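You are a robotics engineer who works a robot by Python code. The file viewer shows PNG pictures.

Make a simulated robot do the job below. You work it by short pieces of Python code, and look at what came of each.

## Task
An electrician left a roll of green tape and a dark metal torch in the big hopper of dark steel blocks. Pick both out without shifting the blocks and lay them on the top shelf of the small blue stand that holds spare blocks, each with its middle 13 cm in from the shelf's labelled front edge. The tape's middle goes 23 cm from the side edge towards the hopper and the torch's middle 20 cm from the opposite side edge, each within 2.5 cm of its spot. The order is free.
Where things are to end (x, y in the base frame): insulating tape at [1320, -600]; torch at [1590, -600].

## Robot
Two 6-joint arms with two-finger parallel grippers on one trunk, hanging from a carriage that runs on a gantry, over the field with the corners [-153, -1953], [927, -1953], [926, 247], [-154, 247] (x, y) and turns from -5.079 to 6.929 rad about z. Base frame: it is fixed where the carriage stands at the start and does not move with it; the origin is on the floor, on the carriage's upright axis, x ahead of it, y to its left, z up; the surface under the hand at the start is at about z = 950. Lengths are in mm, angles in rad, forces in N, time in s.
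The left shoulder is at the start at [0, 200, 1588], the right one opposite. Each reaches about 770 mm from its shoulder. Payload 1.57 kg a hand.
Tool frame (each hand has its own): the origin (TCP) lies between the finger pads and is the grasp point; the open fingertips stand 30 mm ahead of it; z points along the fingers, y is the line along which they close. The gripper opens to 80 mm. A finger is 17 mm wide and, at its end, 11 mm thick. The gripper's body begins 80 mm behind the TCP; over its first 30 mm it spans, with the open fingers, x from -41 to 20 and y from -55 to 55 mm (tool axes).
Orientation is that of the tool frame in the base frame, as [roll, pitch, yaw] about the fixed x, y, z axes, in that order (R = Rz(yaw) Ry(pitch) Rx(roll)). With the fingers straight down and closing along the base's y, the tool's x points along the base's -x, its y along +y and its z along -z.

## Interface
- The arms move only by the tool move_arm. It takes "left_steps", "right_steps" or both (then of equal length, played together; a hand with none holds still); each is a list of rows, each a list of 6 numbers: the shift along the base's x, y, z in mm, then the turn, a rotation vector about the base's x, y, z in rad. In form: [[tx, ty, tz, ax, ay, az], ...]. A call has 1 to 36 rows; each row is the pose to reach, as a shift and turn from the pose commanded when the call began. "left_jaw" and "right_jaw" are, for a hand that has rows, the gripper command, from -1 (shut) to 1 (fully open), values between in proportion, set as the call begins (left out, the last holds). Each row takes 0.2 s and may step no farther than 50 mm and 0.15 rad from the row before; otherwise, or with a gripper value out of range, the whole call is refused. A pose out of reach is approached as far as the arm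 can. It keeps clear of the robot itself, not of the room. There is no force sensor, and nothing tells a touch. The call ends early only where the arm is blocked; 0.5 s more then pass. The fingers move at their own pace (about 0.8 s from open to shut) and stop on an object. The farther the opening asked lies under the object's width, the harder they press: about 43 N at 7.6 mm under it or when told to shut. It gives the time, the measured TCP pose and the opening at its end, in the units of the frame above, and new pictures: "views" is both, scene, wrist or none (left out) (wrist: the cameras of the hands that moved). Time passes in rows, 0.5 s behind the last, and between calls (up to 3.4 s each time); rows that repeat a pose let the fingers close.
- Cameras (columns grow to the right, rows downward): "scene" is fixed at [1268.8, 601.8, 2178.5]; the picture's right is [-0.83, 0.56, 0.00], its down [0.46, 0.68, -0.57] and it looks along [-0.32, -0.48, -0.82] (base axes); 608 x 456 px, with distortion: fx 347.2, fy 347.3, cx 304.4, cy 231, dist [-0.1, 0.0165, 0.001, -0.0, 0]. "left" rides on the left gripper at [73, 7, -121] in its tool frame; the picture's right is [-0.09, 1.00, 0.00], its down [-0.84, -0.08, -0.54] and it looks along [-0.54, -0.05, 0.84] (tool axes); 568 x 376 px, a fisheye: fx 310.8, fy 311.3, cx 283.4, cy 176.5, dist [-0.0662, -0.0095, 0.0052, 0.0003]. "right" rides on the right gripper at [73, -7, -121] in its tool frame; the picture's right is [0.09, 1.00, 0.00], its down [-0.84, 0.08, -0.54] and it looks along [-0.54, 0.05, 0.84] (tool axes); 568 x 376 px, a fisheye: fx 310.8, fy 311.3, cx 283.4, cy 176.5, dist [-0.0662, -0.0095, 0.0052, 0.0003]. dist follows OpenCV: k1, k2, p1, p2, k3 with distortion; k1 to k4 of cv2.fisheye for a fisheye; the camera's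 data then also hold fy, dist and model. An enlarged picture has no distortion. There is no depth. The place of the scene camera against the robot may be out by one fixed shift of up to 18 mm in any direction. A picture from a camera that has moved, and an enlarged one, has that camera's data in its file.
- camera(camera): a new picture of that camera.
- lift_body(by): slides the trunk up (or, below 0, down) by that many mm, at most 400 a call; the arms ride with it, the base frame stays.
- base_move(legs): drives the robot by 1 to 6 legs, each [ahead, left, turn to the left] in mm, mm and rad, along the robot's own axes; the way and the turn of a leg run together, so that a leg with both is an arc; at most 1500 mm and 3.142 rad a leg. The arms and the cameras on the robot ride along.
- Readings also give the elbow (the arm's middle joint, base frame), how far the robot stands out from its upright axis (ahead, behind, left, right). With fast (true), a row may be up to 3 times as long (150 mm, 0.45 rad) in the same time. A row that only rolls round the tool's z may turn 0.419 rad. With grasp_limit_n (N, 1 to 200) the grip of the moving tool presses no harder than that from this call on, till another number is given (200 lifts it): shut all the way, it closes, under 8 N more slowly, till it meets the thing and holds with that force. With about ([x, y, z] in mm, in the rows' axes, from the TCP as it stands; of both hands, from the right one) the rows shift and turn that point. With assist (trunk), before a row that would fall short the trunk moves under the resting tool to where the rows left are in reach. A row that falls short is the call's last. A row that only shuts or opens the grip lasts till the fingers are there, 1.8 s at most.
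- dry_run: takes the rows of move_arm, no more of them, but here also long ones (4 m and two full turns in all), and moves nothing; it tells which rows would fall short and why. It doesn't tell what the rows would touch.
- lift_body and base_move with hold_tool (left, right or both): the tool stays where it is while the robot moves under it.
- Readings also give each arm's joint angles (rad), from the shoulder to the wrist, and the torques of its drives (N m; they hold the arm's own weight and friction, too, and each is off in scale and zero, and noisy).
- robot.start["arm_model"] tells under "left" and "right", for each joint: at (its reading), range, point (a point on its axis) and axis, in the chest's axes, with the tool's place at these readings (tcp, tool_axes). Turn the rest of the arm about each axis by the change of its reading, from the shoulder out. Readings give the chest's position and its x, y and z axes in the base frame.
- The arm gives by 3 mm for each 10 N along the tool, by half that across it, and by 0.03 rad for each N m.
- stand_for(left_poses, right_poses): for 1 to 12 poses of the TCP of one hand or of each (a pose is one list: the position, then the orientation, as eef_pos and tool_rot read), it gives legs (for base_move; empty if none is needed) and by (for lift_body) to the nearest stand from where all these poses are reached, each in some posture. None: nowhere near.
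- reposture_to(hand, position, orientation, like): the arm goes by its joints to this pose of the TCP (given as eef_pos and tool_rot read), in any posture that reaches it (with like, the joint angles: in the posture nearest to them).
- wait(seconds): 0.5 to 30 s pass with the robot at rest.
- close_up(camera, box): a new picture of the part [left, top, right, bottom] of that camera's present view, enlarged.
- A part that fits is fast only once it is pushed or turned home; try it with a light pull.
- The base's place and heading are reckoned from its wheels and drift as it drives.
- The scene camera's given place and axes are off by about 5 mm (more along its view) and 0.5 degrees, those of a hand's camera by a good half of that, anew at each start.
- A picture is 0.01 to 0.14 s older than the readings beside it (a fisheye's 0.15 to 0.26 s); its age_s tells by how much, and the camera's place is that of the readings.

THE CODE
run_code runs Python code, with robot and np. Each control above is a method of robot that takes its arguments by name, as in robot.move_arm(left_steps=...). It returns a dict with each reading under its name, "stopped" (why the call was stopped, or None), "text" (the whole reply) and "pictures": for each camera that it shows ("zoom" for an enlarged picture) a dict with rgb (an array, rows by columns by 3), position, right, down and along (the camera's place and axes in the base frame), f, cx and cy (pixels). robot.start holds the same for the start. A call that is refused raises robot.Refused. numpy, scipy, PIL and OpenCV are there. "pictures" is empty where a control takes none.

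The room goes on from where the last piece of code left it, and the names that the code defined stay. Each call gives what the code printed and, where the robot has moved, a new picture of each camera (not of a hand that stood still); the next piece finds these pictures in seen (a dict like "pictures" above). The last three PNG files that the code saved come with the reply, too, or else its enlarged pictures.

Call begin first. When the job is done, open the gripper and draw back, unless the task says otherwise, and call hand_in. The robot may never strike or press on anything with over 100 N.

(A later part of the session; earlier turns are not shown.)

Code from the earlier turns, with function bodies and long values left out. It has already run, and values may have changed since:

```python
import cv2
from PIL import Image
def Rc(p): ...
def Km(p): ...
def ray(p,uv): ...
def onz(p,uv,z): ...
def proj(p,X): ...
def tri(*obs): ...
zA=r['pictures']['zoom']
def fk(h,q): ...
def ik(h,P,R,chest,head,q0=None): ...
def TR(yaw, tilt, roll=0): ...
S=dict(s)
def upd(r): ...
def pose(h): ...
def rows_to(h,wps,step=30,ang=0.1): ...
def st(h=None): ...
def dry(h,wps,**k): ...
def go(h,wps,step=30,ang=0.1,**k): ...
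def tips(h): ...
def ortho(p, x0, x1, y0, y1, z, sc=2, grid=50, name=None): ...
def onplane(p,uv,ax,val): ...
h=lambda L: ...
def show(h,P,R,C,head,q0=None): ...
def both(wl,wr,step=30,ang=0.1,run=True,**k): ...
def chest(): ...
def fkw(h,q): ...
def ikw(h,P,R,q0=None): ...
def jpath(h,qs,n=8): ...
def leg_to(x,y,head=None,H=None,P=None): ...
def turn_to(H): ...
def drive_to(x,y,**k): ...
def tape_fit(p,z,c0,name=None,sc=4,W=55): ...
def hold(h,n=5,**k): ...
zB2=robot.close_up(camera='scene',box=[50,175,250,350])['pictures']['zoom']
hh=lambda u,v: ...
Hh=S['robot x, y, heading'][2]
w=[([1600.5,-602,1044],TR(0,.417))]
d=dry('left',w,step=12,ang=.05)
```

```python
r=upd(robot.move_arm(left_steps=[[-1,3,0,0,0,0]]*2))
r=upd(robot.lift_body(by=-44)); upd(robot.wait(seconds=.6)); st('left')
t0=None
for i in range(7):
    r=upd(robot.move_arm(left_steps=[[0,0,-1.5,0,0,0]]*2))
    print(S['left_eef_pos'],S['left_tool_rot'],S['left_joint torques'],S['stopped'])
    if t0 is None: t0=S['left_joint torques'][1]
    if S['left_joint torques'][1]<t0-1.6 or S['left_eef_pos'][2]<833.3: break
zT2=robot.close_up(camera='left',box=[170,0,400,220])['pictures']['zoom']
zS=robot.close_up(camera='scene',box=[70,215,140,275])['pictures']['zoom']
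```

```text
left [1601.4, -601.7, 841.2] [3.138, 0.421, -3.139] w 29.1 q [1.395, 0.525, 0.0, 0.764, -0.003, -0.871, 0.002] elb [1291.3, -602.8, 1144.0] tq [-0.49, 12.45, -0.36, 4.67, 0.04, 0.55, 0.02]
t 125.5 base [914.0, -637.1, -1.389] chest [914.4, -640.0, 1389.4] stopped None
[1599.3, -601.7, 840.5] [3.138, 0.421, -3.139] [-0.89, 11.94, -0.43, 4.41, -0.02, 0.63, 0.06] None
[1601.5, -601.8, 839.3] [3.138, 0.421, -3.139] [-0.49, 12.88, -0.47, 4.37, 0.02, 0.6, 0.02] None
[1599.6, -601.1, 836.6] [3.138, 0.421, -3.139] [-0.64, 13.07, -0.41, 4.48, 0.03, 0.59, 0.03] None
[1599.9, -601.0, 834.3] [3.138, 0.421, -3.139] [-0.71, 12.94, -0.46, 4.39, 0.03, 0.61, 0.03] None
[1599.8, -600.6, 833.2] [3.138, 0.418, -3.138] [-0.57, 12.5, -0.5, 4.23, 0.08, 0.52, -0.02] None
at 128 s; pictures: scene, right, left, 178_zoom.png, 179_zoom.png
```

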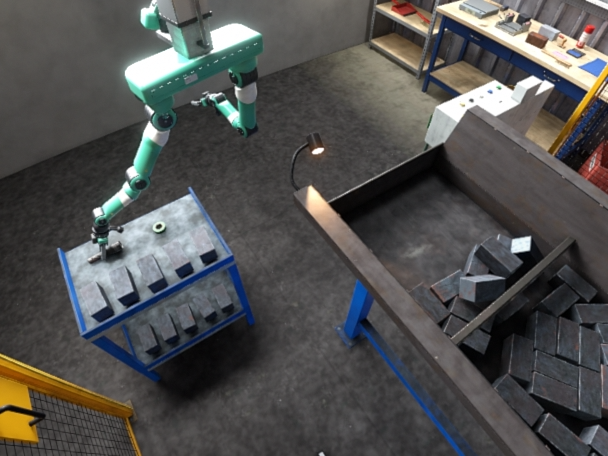

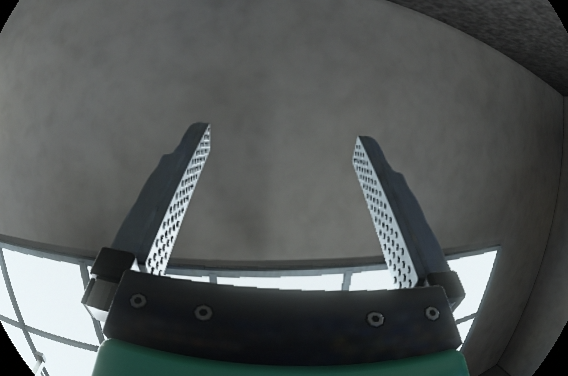

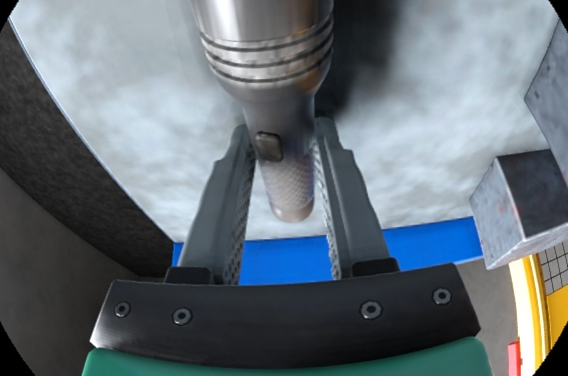

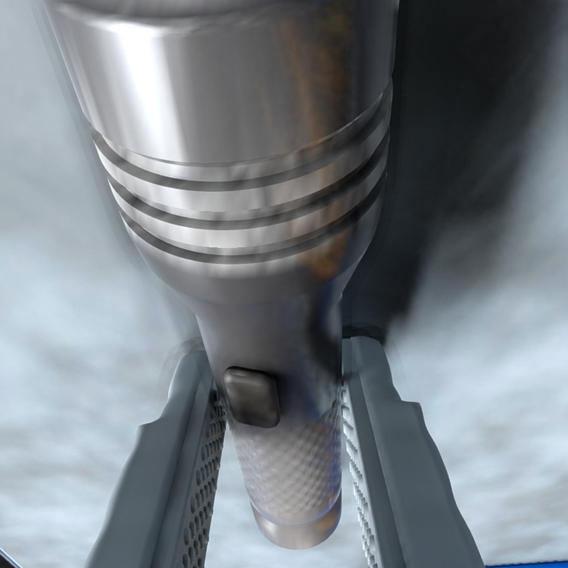

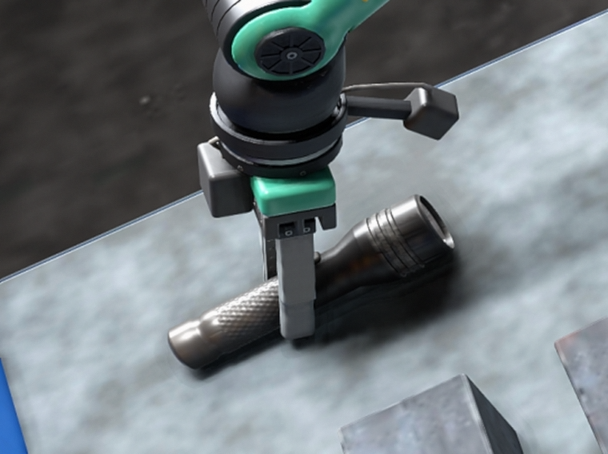

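```python
for i in range(2):
    r=upd(robot.move_arm(left_steps=[[0,0,-1.2,0,0,0]]*2))
    print(S['left_eef_pos'],S['left_tool_rot'],S['left_joint torques'],S['stopped'])
    if S['left_joint torques'][1]<11.3: break
```

```text
[1601.1, -601.0, 834.8] [3.14, 0.415, -3.139] [-0.75, 10.39, -0.4, 3.77, -0.05, 0.36, 0.07] None
at 129 s; pictures: scene
```

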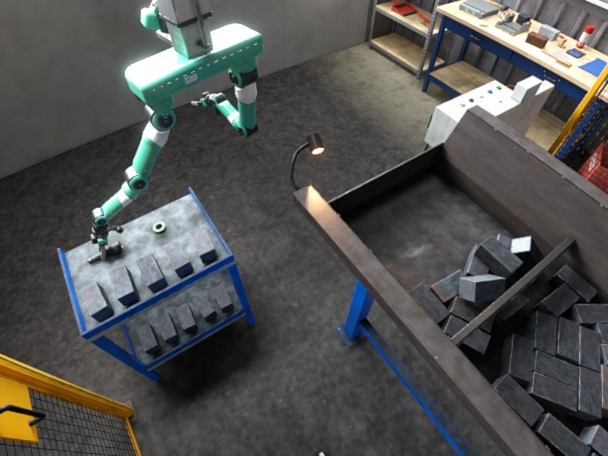

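```python
r=hold('left',6,left_jaw=-0.1)
upd(robot.wait(seconds=2))
z1=robot.close_up(camera='left',box=[170,0,400,220])['pictures']['zoom']
r=hold('left',5,left_jaw=0.4)
upd(robot.wait(seconds=2))
z2=robot.close_up(camera='left',box=[170,0,400,220])['pictures']['zoom']
upd(robot.wait(seconds=3))
z3=robot.close_up(camera='left',box=[170,0,400,220])['pictures']['zoom']
Image.fromarray(np.hstack([z1['rgb'],z2['rgb'],z3['rgb']])).save('a.png')
```

```text
left [1600.1, -598.6, 832.1] [-3.137, 0.419, -3.137] w 35.9 q [1.398, 0.553, 0.0, 0.674, 0.005, -0.806, -0.005] elb [1297.4, -604.1, 1148.2] tq [-0.5, 11.54, -0.48, 3.91, 0.03, 0.38, 0.01]
t 130.4 base [914.0, -637.1, -1.389] chest [914.5, -640.0, 1389.4] stopped None
left [1600.1, -598.6, 832.1] [-3.137, 0.419, -3.137] w 56.2 q [1.398, 0.553, 0.0, 0.674, 0.005, -0.806, -0.005] elb [1297.4, -604.1, 1148.2] tq [-0.51, 11.6, -0.45, 3.96, 0.04, 0.39, 0.0]
t 134.0 base [914.0, -637.1, -1.389] chest [914.5, -640.0, 1389.4] stopped None
at 139 s; pictures: scene, left, a.png
```

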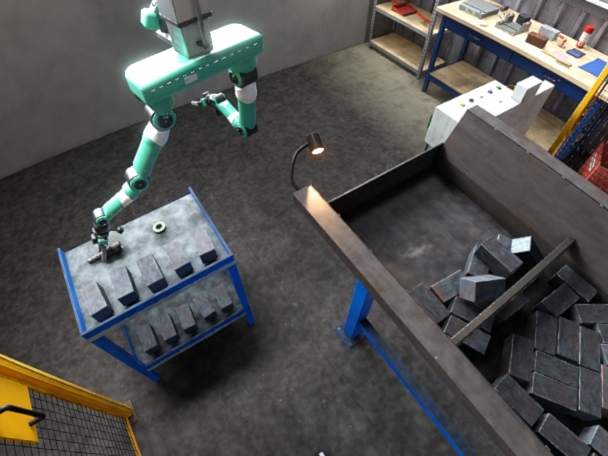

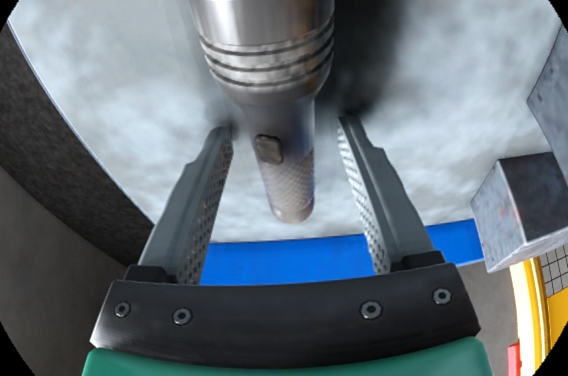

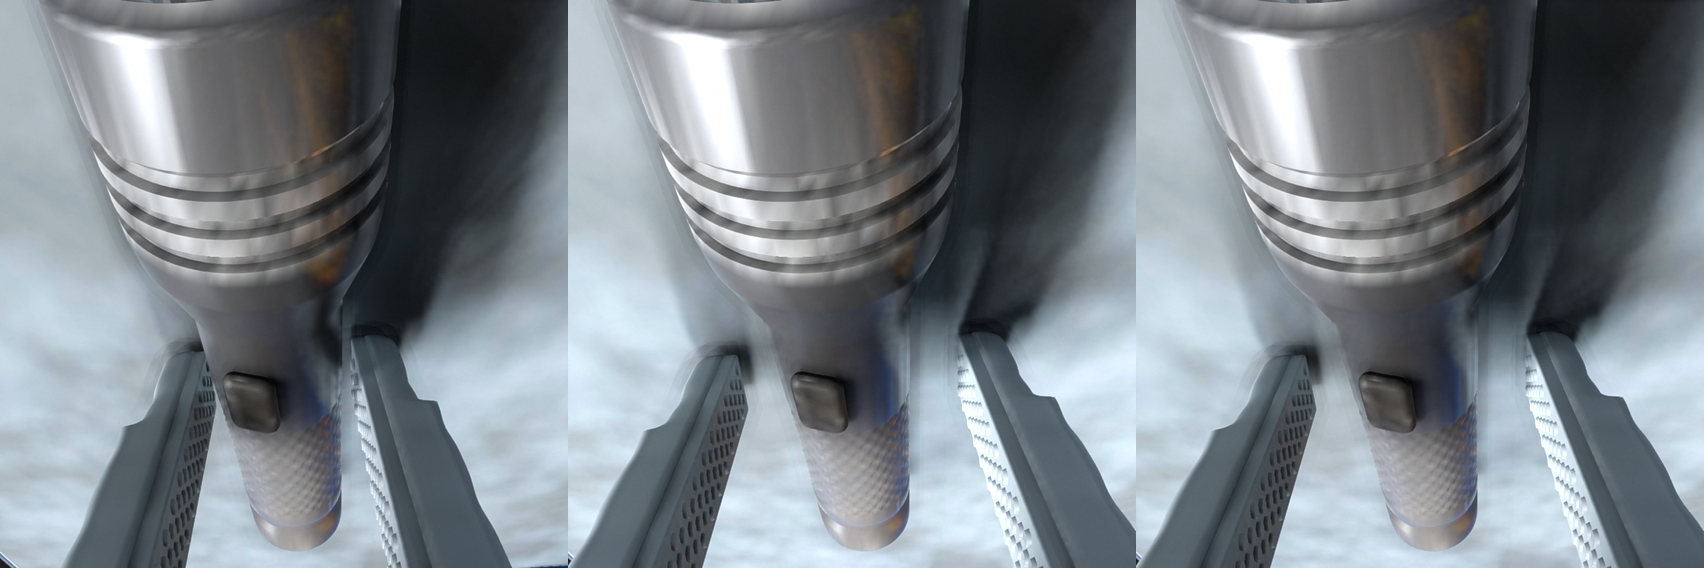

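```python
r=hold('left',4,left_jaw=1)
r=upd(robot.lift_body(by=200))
w=jpath('left',[[0.9,.1,0,1.8,0,-.8,0]],16); print([p.round().tolist() for p,_ in w][::2])
d=dry('left',w,step=45,ang=.12)
if 'every row' in d['text']: r=go('left',w,step=45,ang=.12)
upd(robot.wait(seconds=5)); st()
zF1=robot.close_up(camera='scene',box=[50,175,250,350])['pictures']['zoom']
zF2=robot.close_up(camera='scene',box=[55,180,200,290])['pictures']['zoom']
# scene-camera shelf plane: height at which the inner width reads 676 mm
for z in (795,800,805): print(z,onz(zB2,[hh(177,402),hh(843,107)],z).round(1).tolist())
a=ortho(zF2,1060,1820,-780,-480,800,sc=1.6,grid=50); b=ortho(zF2,1060,1820,-780,-480,819,sc=1.6,grid=50)
Image.fromarray(np.vstack([a,b])).save('a.png')
print(tape_fit(zF2,819,(1320,-605)))
Image.fromarray(np.hstack([zB2['rgb'],zF1['rgb']])).save('b.png')
Image.fromarray(zF2['rgb']).resize((1216,908),Image.LANCZOS).save('c.png')
```

```text
left [1600.1, -598.6, 832.1] [-3.137, 0.419, -3.137] w 79.8 q [1.398, 0.553, 0.0, 0.674, 0.005, -0.806, -0.005] elb [1297.4, -604.1, 1148.2] tq [-0.48, 11.45, -0.37, 3.87, 0.05, 0.42, 0.01]
t 140.4 base [914.0, -637.1, -1.389] chest [914.5, -640.0, 1389.4] stopped None
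[[1606.0, -614.0, 1039.0], [1614.0, -646.0, 1057.0], [1618.0, -678.0, 1078.0], [1617.0, -710.0, 1101.0], [1610.0, -742.0, 1126.0], [1599.0, -772.0, 1154.0], [1582.0, -800.0, 1183.0], [1562.0, -825.0, 1215.0]]
every row is in reach
left [1549.1, -836.4, 1232.8] [3.132, 1.101, 2.654] w 79.8 q [0.892, 0.096, 0.0, 1.808, -0.024, -0.803, 0.021] elb [1164.3, -634.3, 1289.7] tq [-0.93, 6.95, -0.35, 5.13, 0.06, 0.98, 0.04]
t 147.0 base [914.0, -637.1, -1.389] chest [914.6, -638.7, 1586.5] stopped None
left [1549.1, -836.4, 1232.9] [3.137, 1.101, 2.656] w 79.8 q [0.894, 0.094, 0.0, 1.808, -0.021, -0.801, 0.019] elb [1164.3, -634.3, 1289.7] tq [-0.53, 7.4, -0.34, 4.89, 0.01, 0.91, 0.03]
right [802.3, -1138.0, 1239.3] [3.136, 1.145, 1.747] w 79.8 q [0.003, 0.0, 0.0, 1.916, 0.009, -0.77, -0.007] elb [724.7, -706.1, 1285.4] tq [-0.6, 5.6, 0.12, 7.8, 0.04, 0.84, -0.02]
t 152.0 base [914.0, -637.1, -1.389] chest [914.6, -638.7, 1586.5] stopped None
795 [[1773.6, -749.0, 795.0], [1096.8, -743.6, 795.0]]
800 [[1771.8, -744.2, 800.0], [1097.4, -738.7, 800.0]]
805 [[1770.0, -739.3, 805.0], [1098.0, -733.8, 805.0]]
(array([1332.769, -582.681,  819.   ]), 1.5, 14.1)
at 152 s; pictures: scene, right, left, a.png, b.png, c.png
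```

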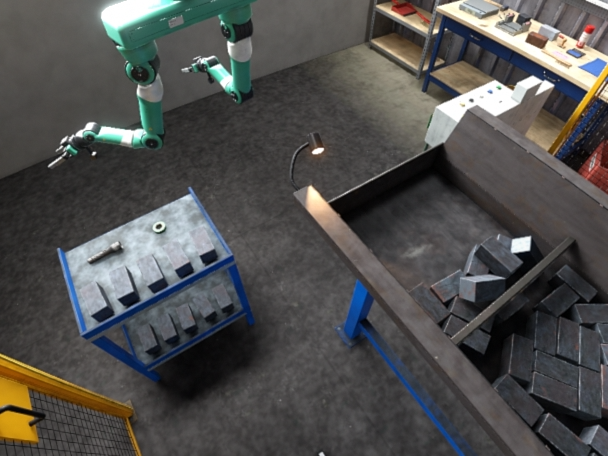

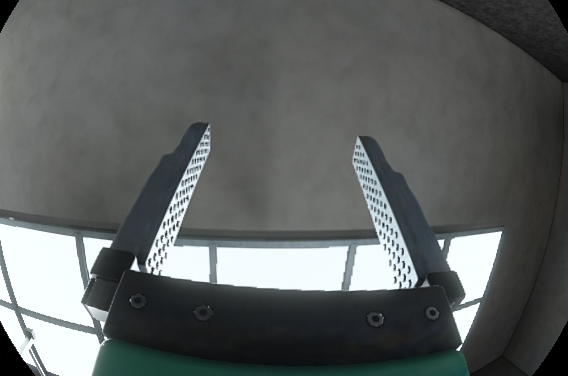

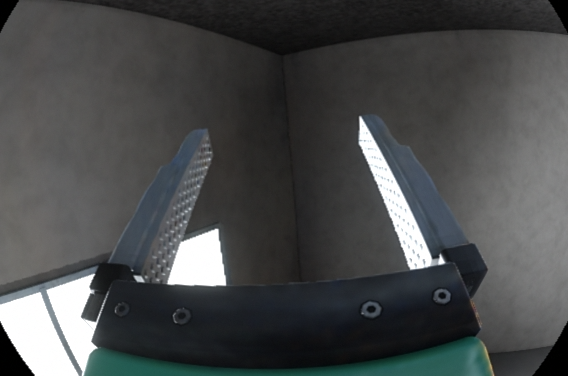

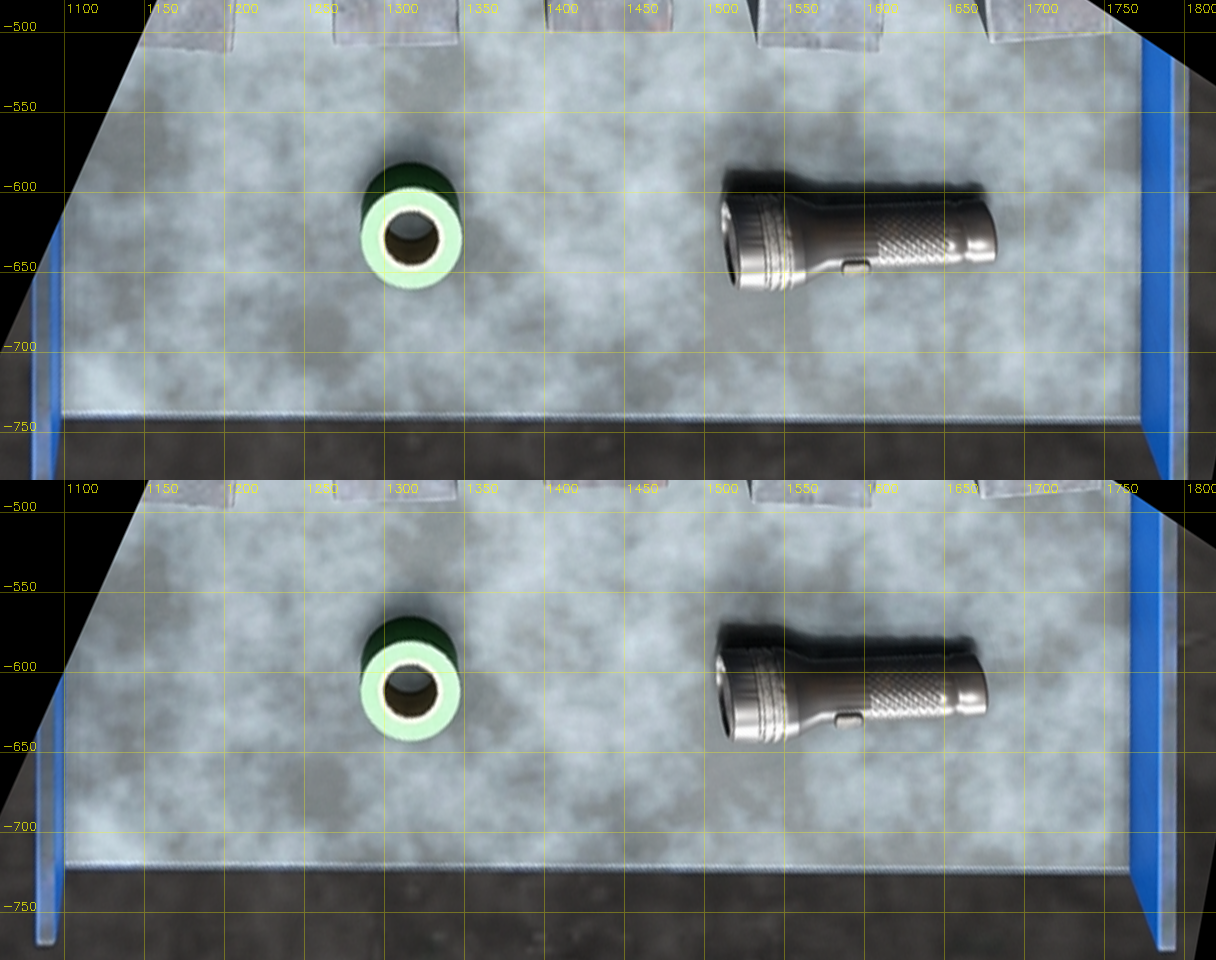

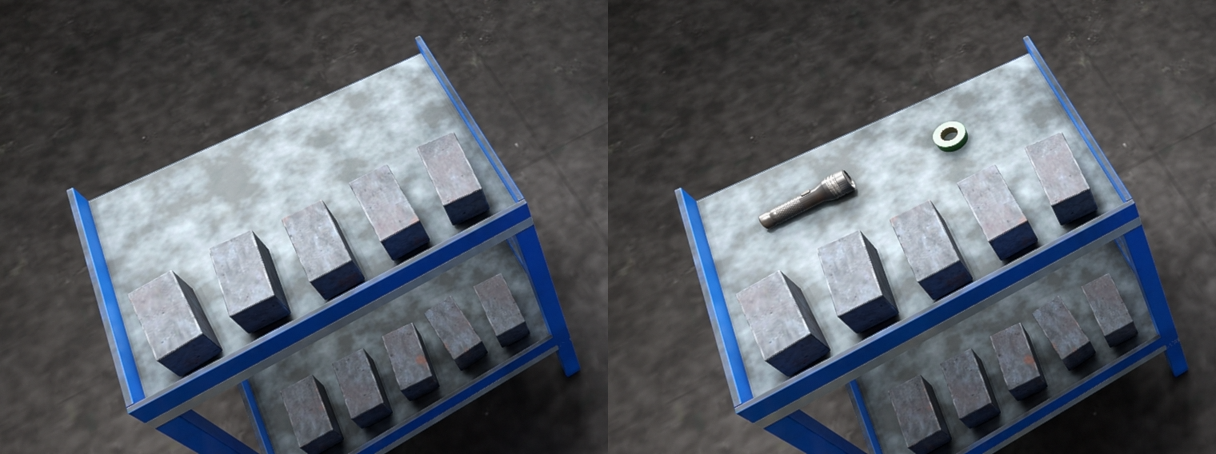

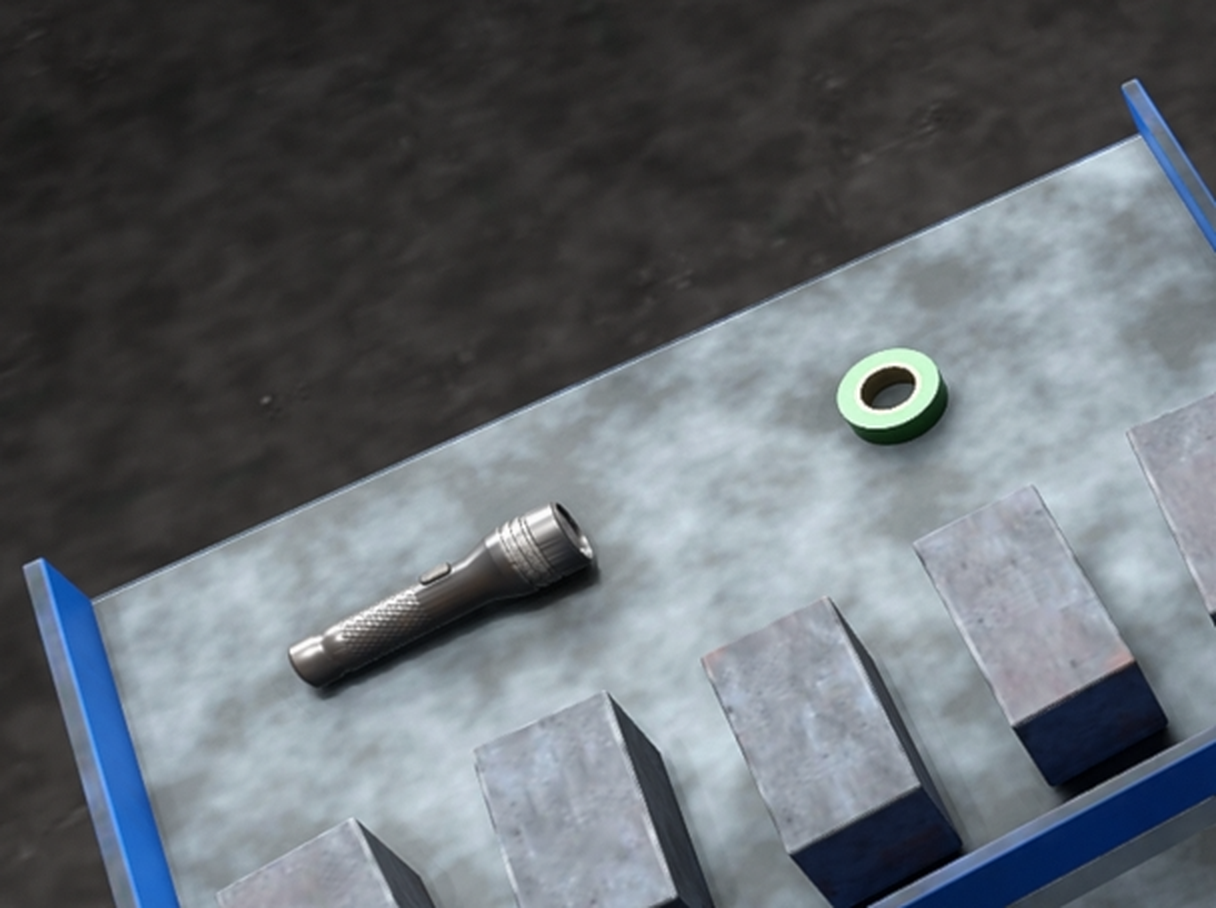

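```python
upd(robot.wait(seconds=15))
zF3=robot.close_up(camera='scene',box=[55,180,200,290])['pictures']['zoom']
zD6=robot.close_up(camera='scene',box=[380,180,540,320])['pictures']['zoom']
Image.fromarray(np.vstack([np.hstack([zF2['rgb'],zF3['rgb']]),np.hstack([zA['rgb'],zD6['rgb']])])).save('a.png')
d=np.abs(cv2.GaussianBlur(zF2['rgb'],(5,5),0).astype(int)-cv2.GaussianBlur(zF3['rgb'],(5,5),0)); print(d.max(),d.mean())
```

```text
2 0.34774712110673156
at 167 s; pictures: scene, a.png
```

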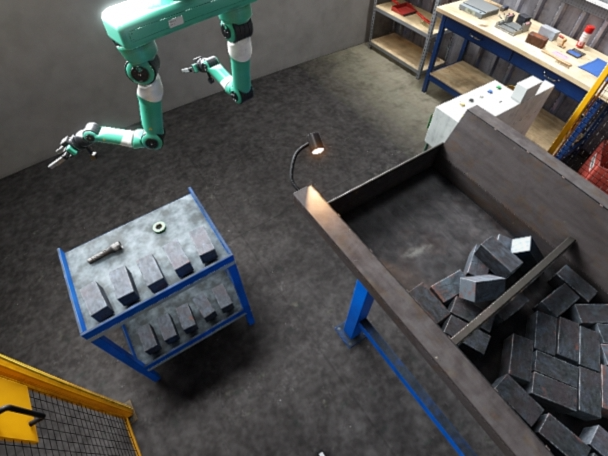

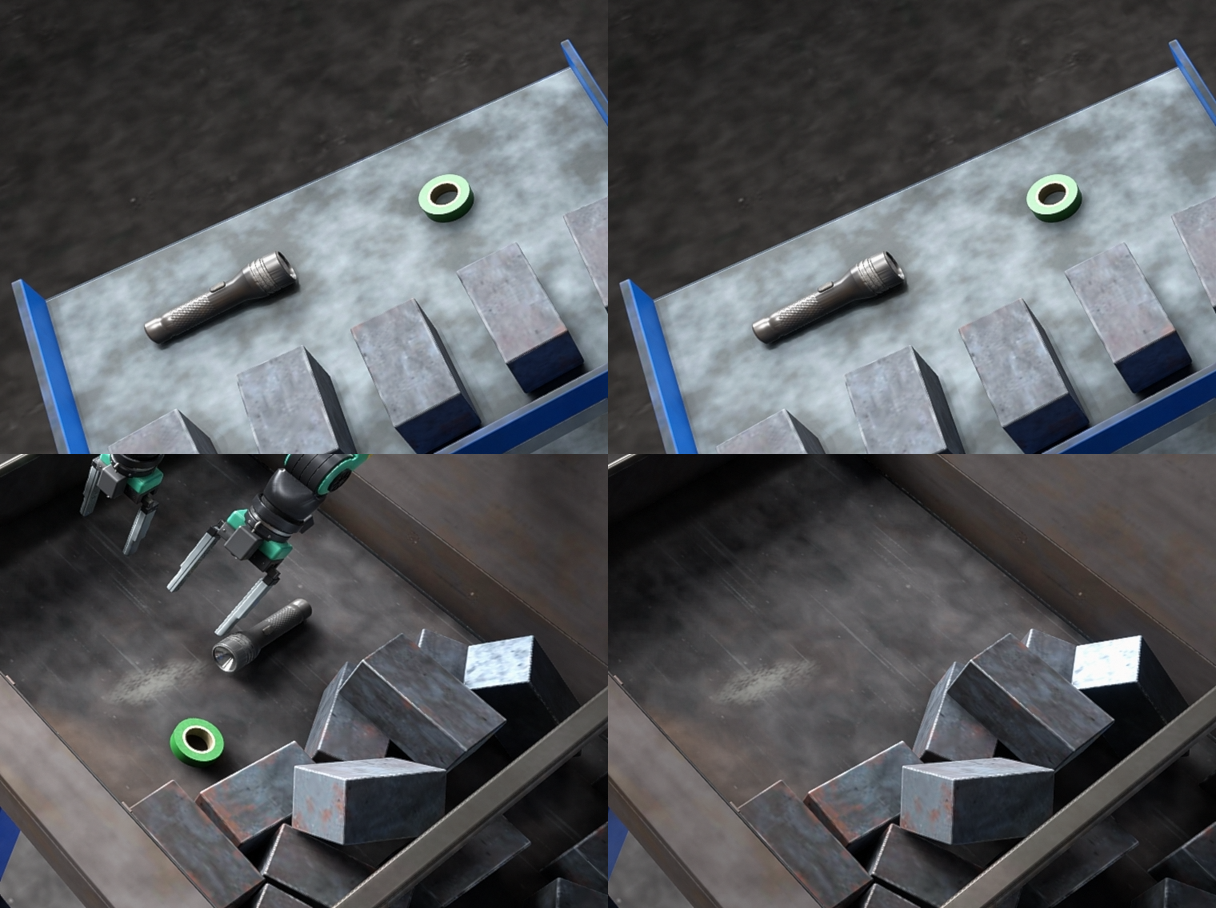

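Request:
hand_in()

```text
Handed in.
```

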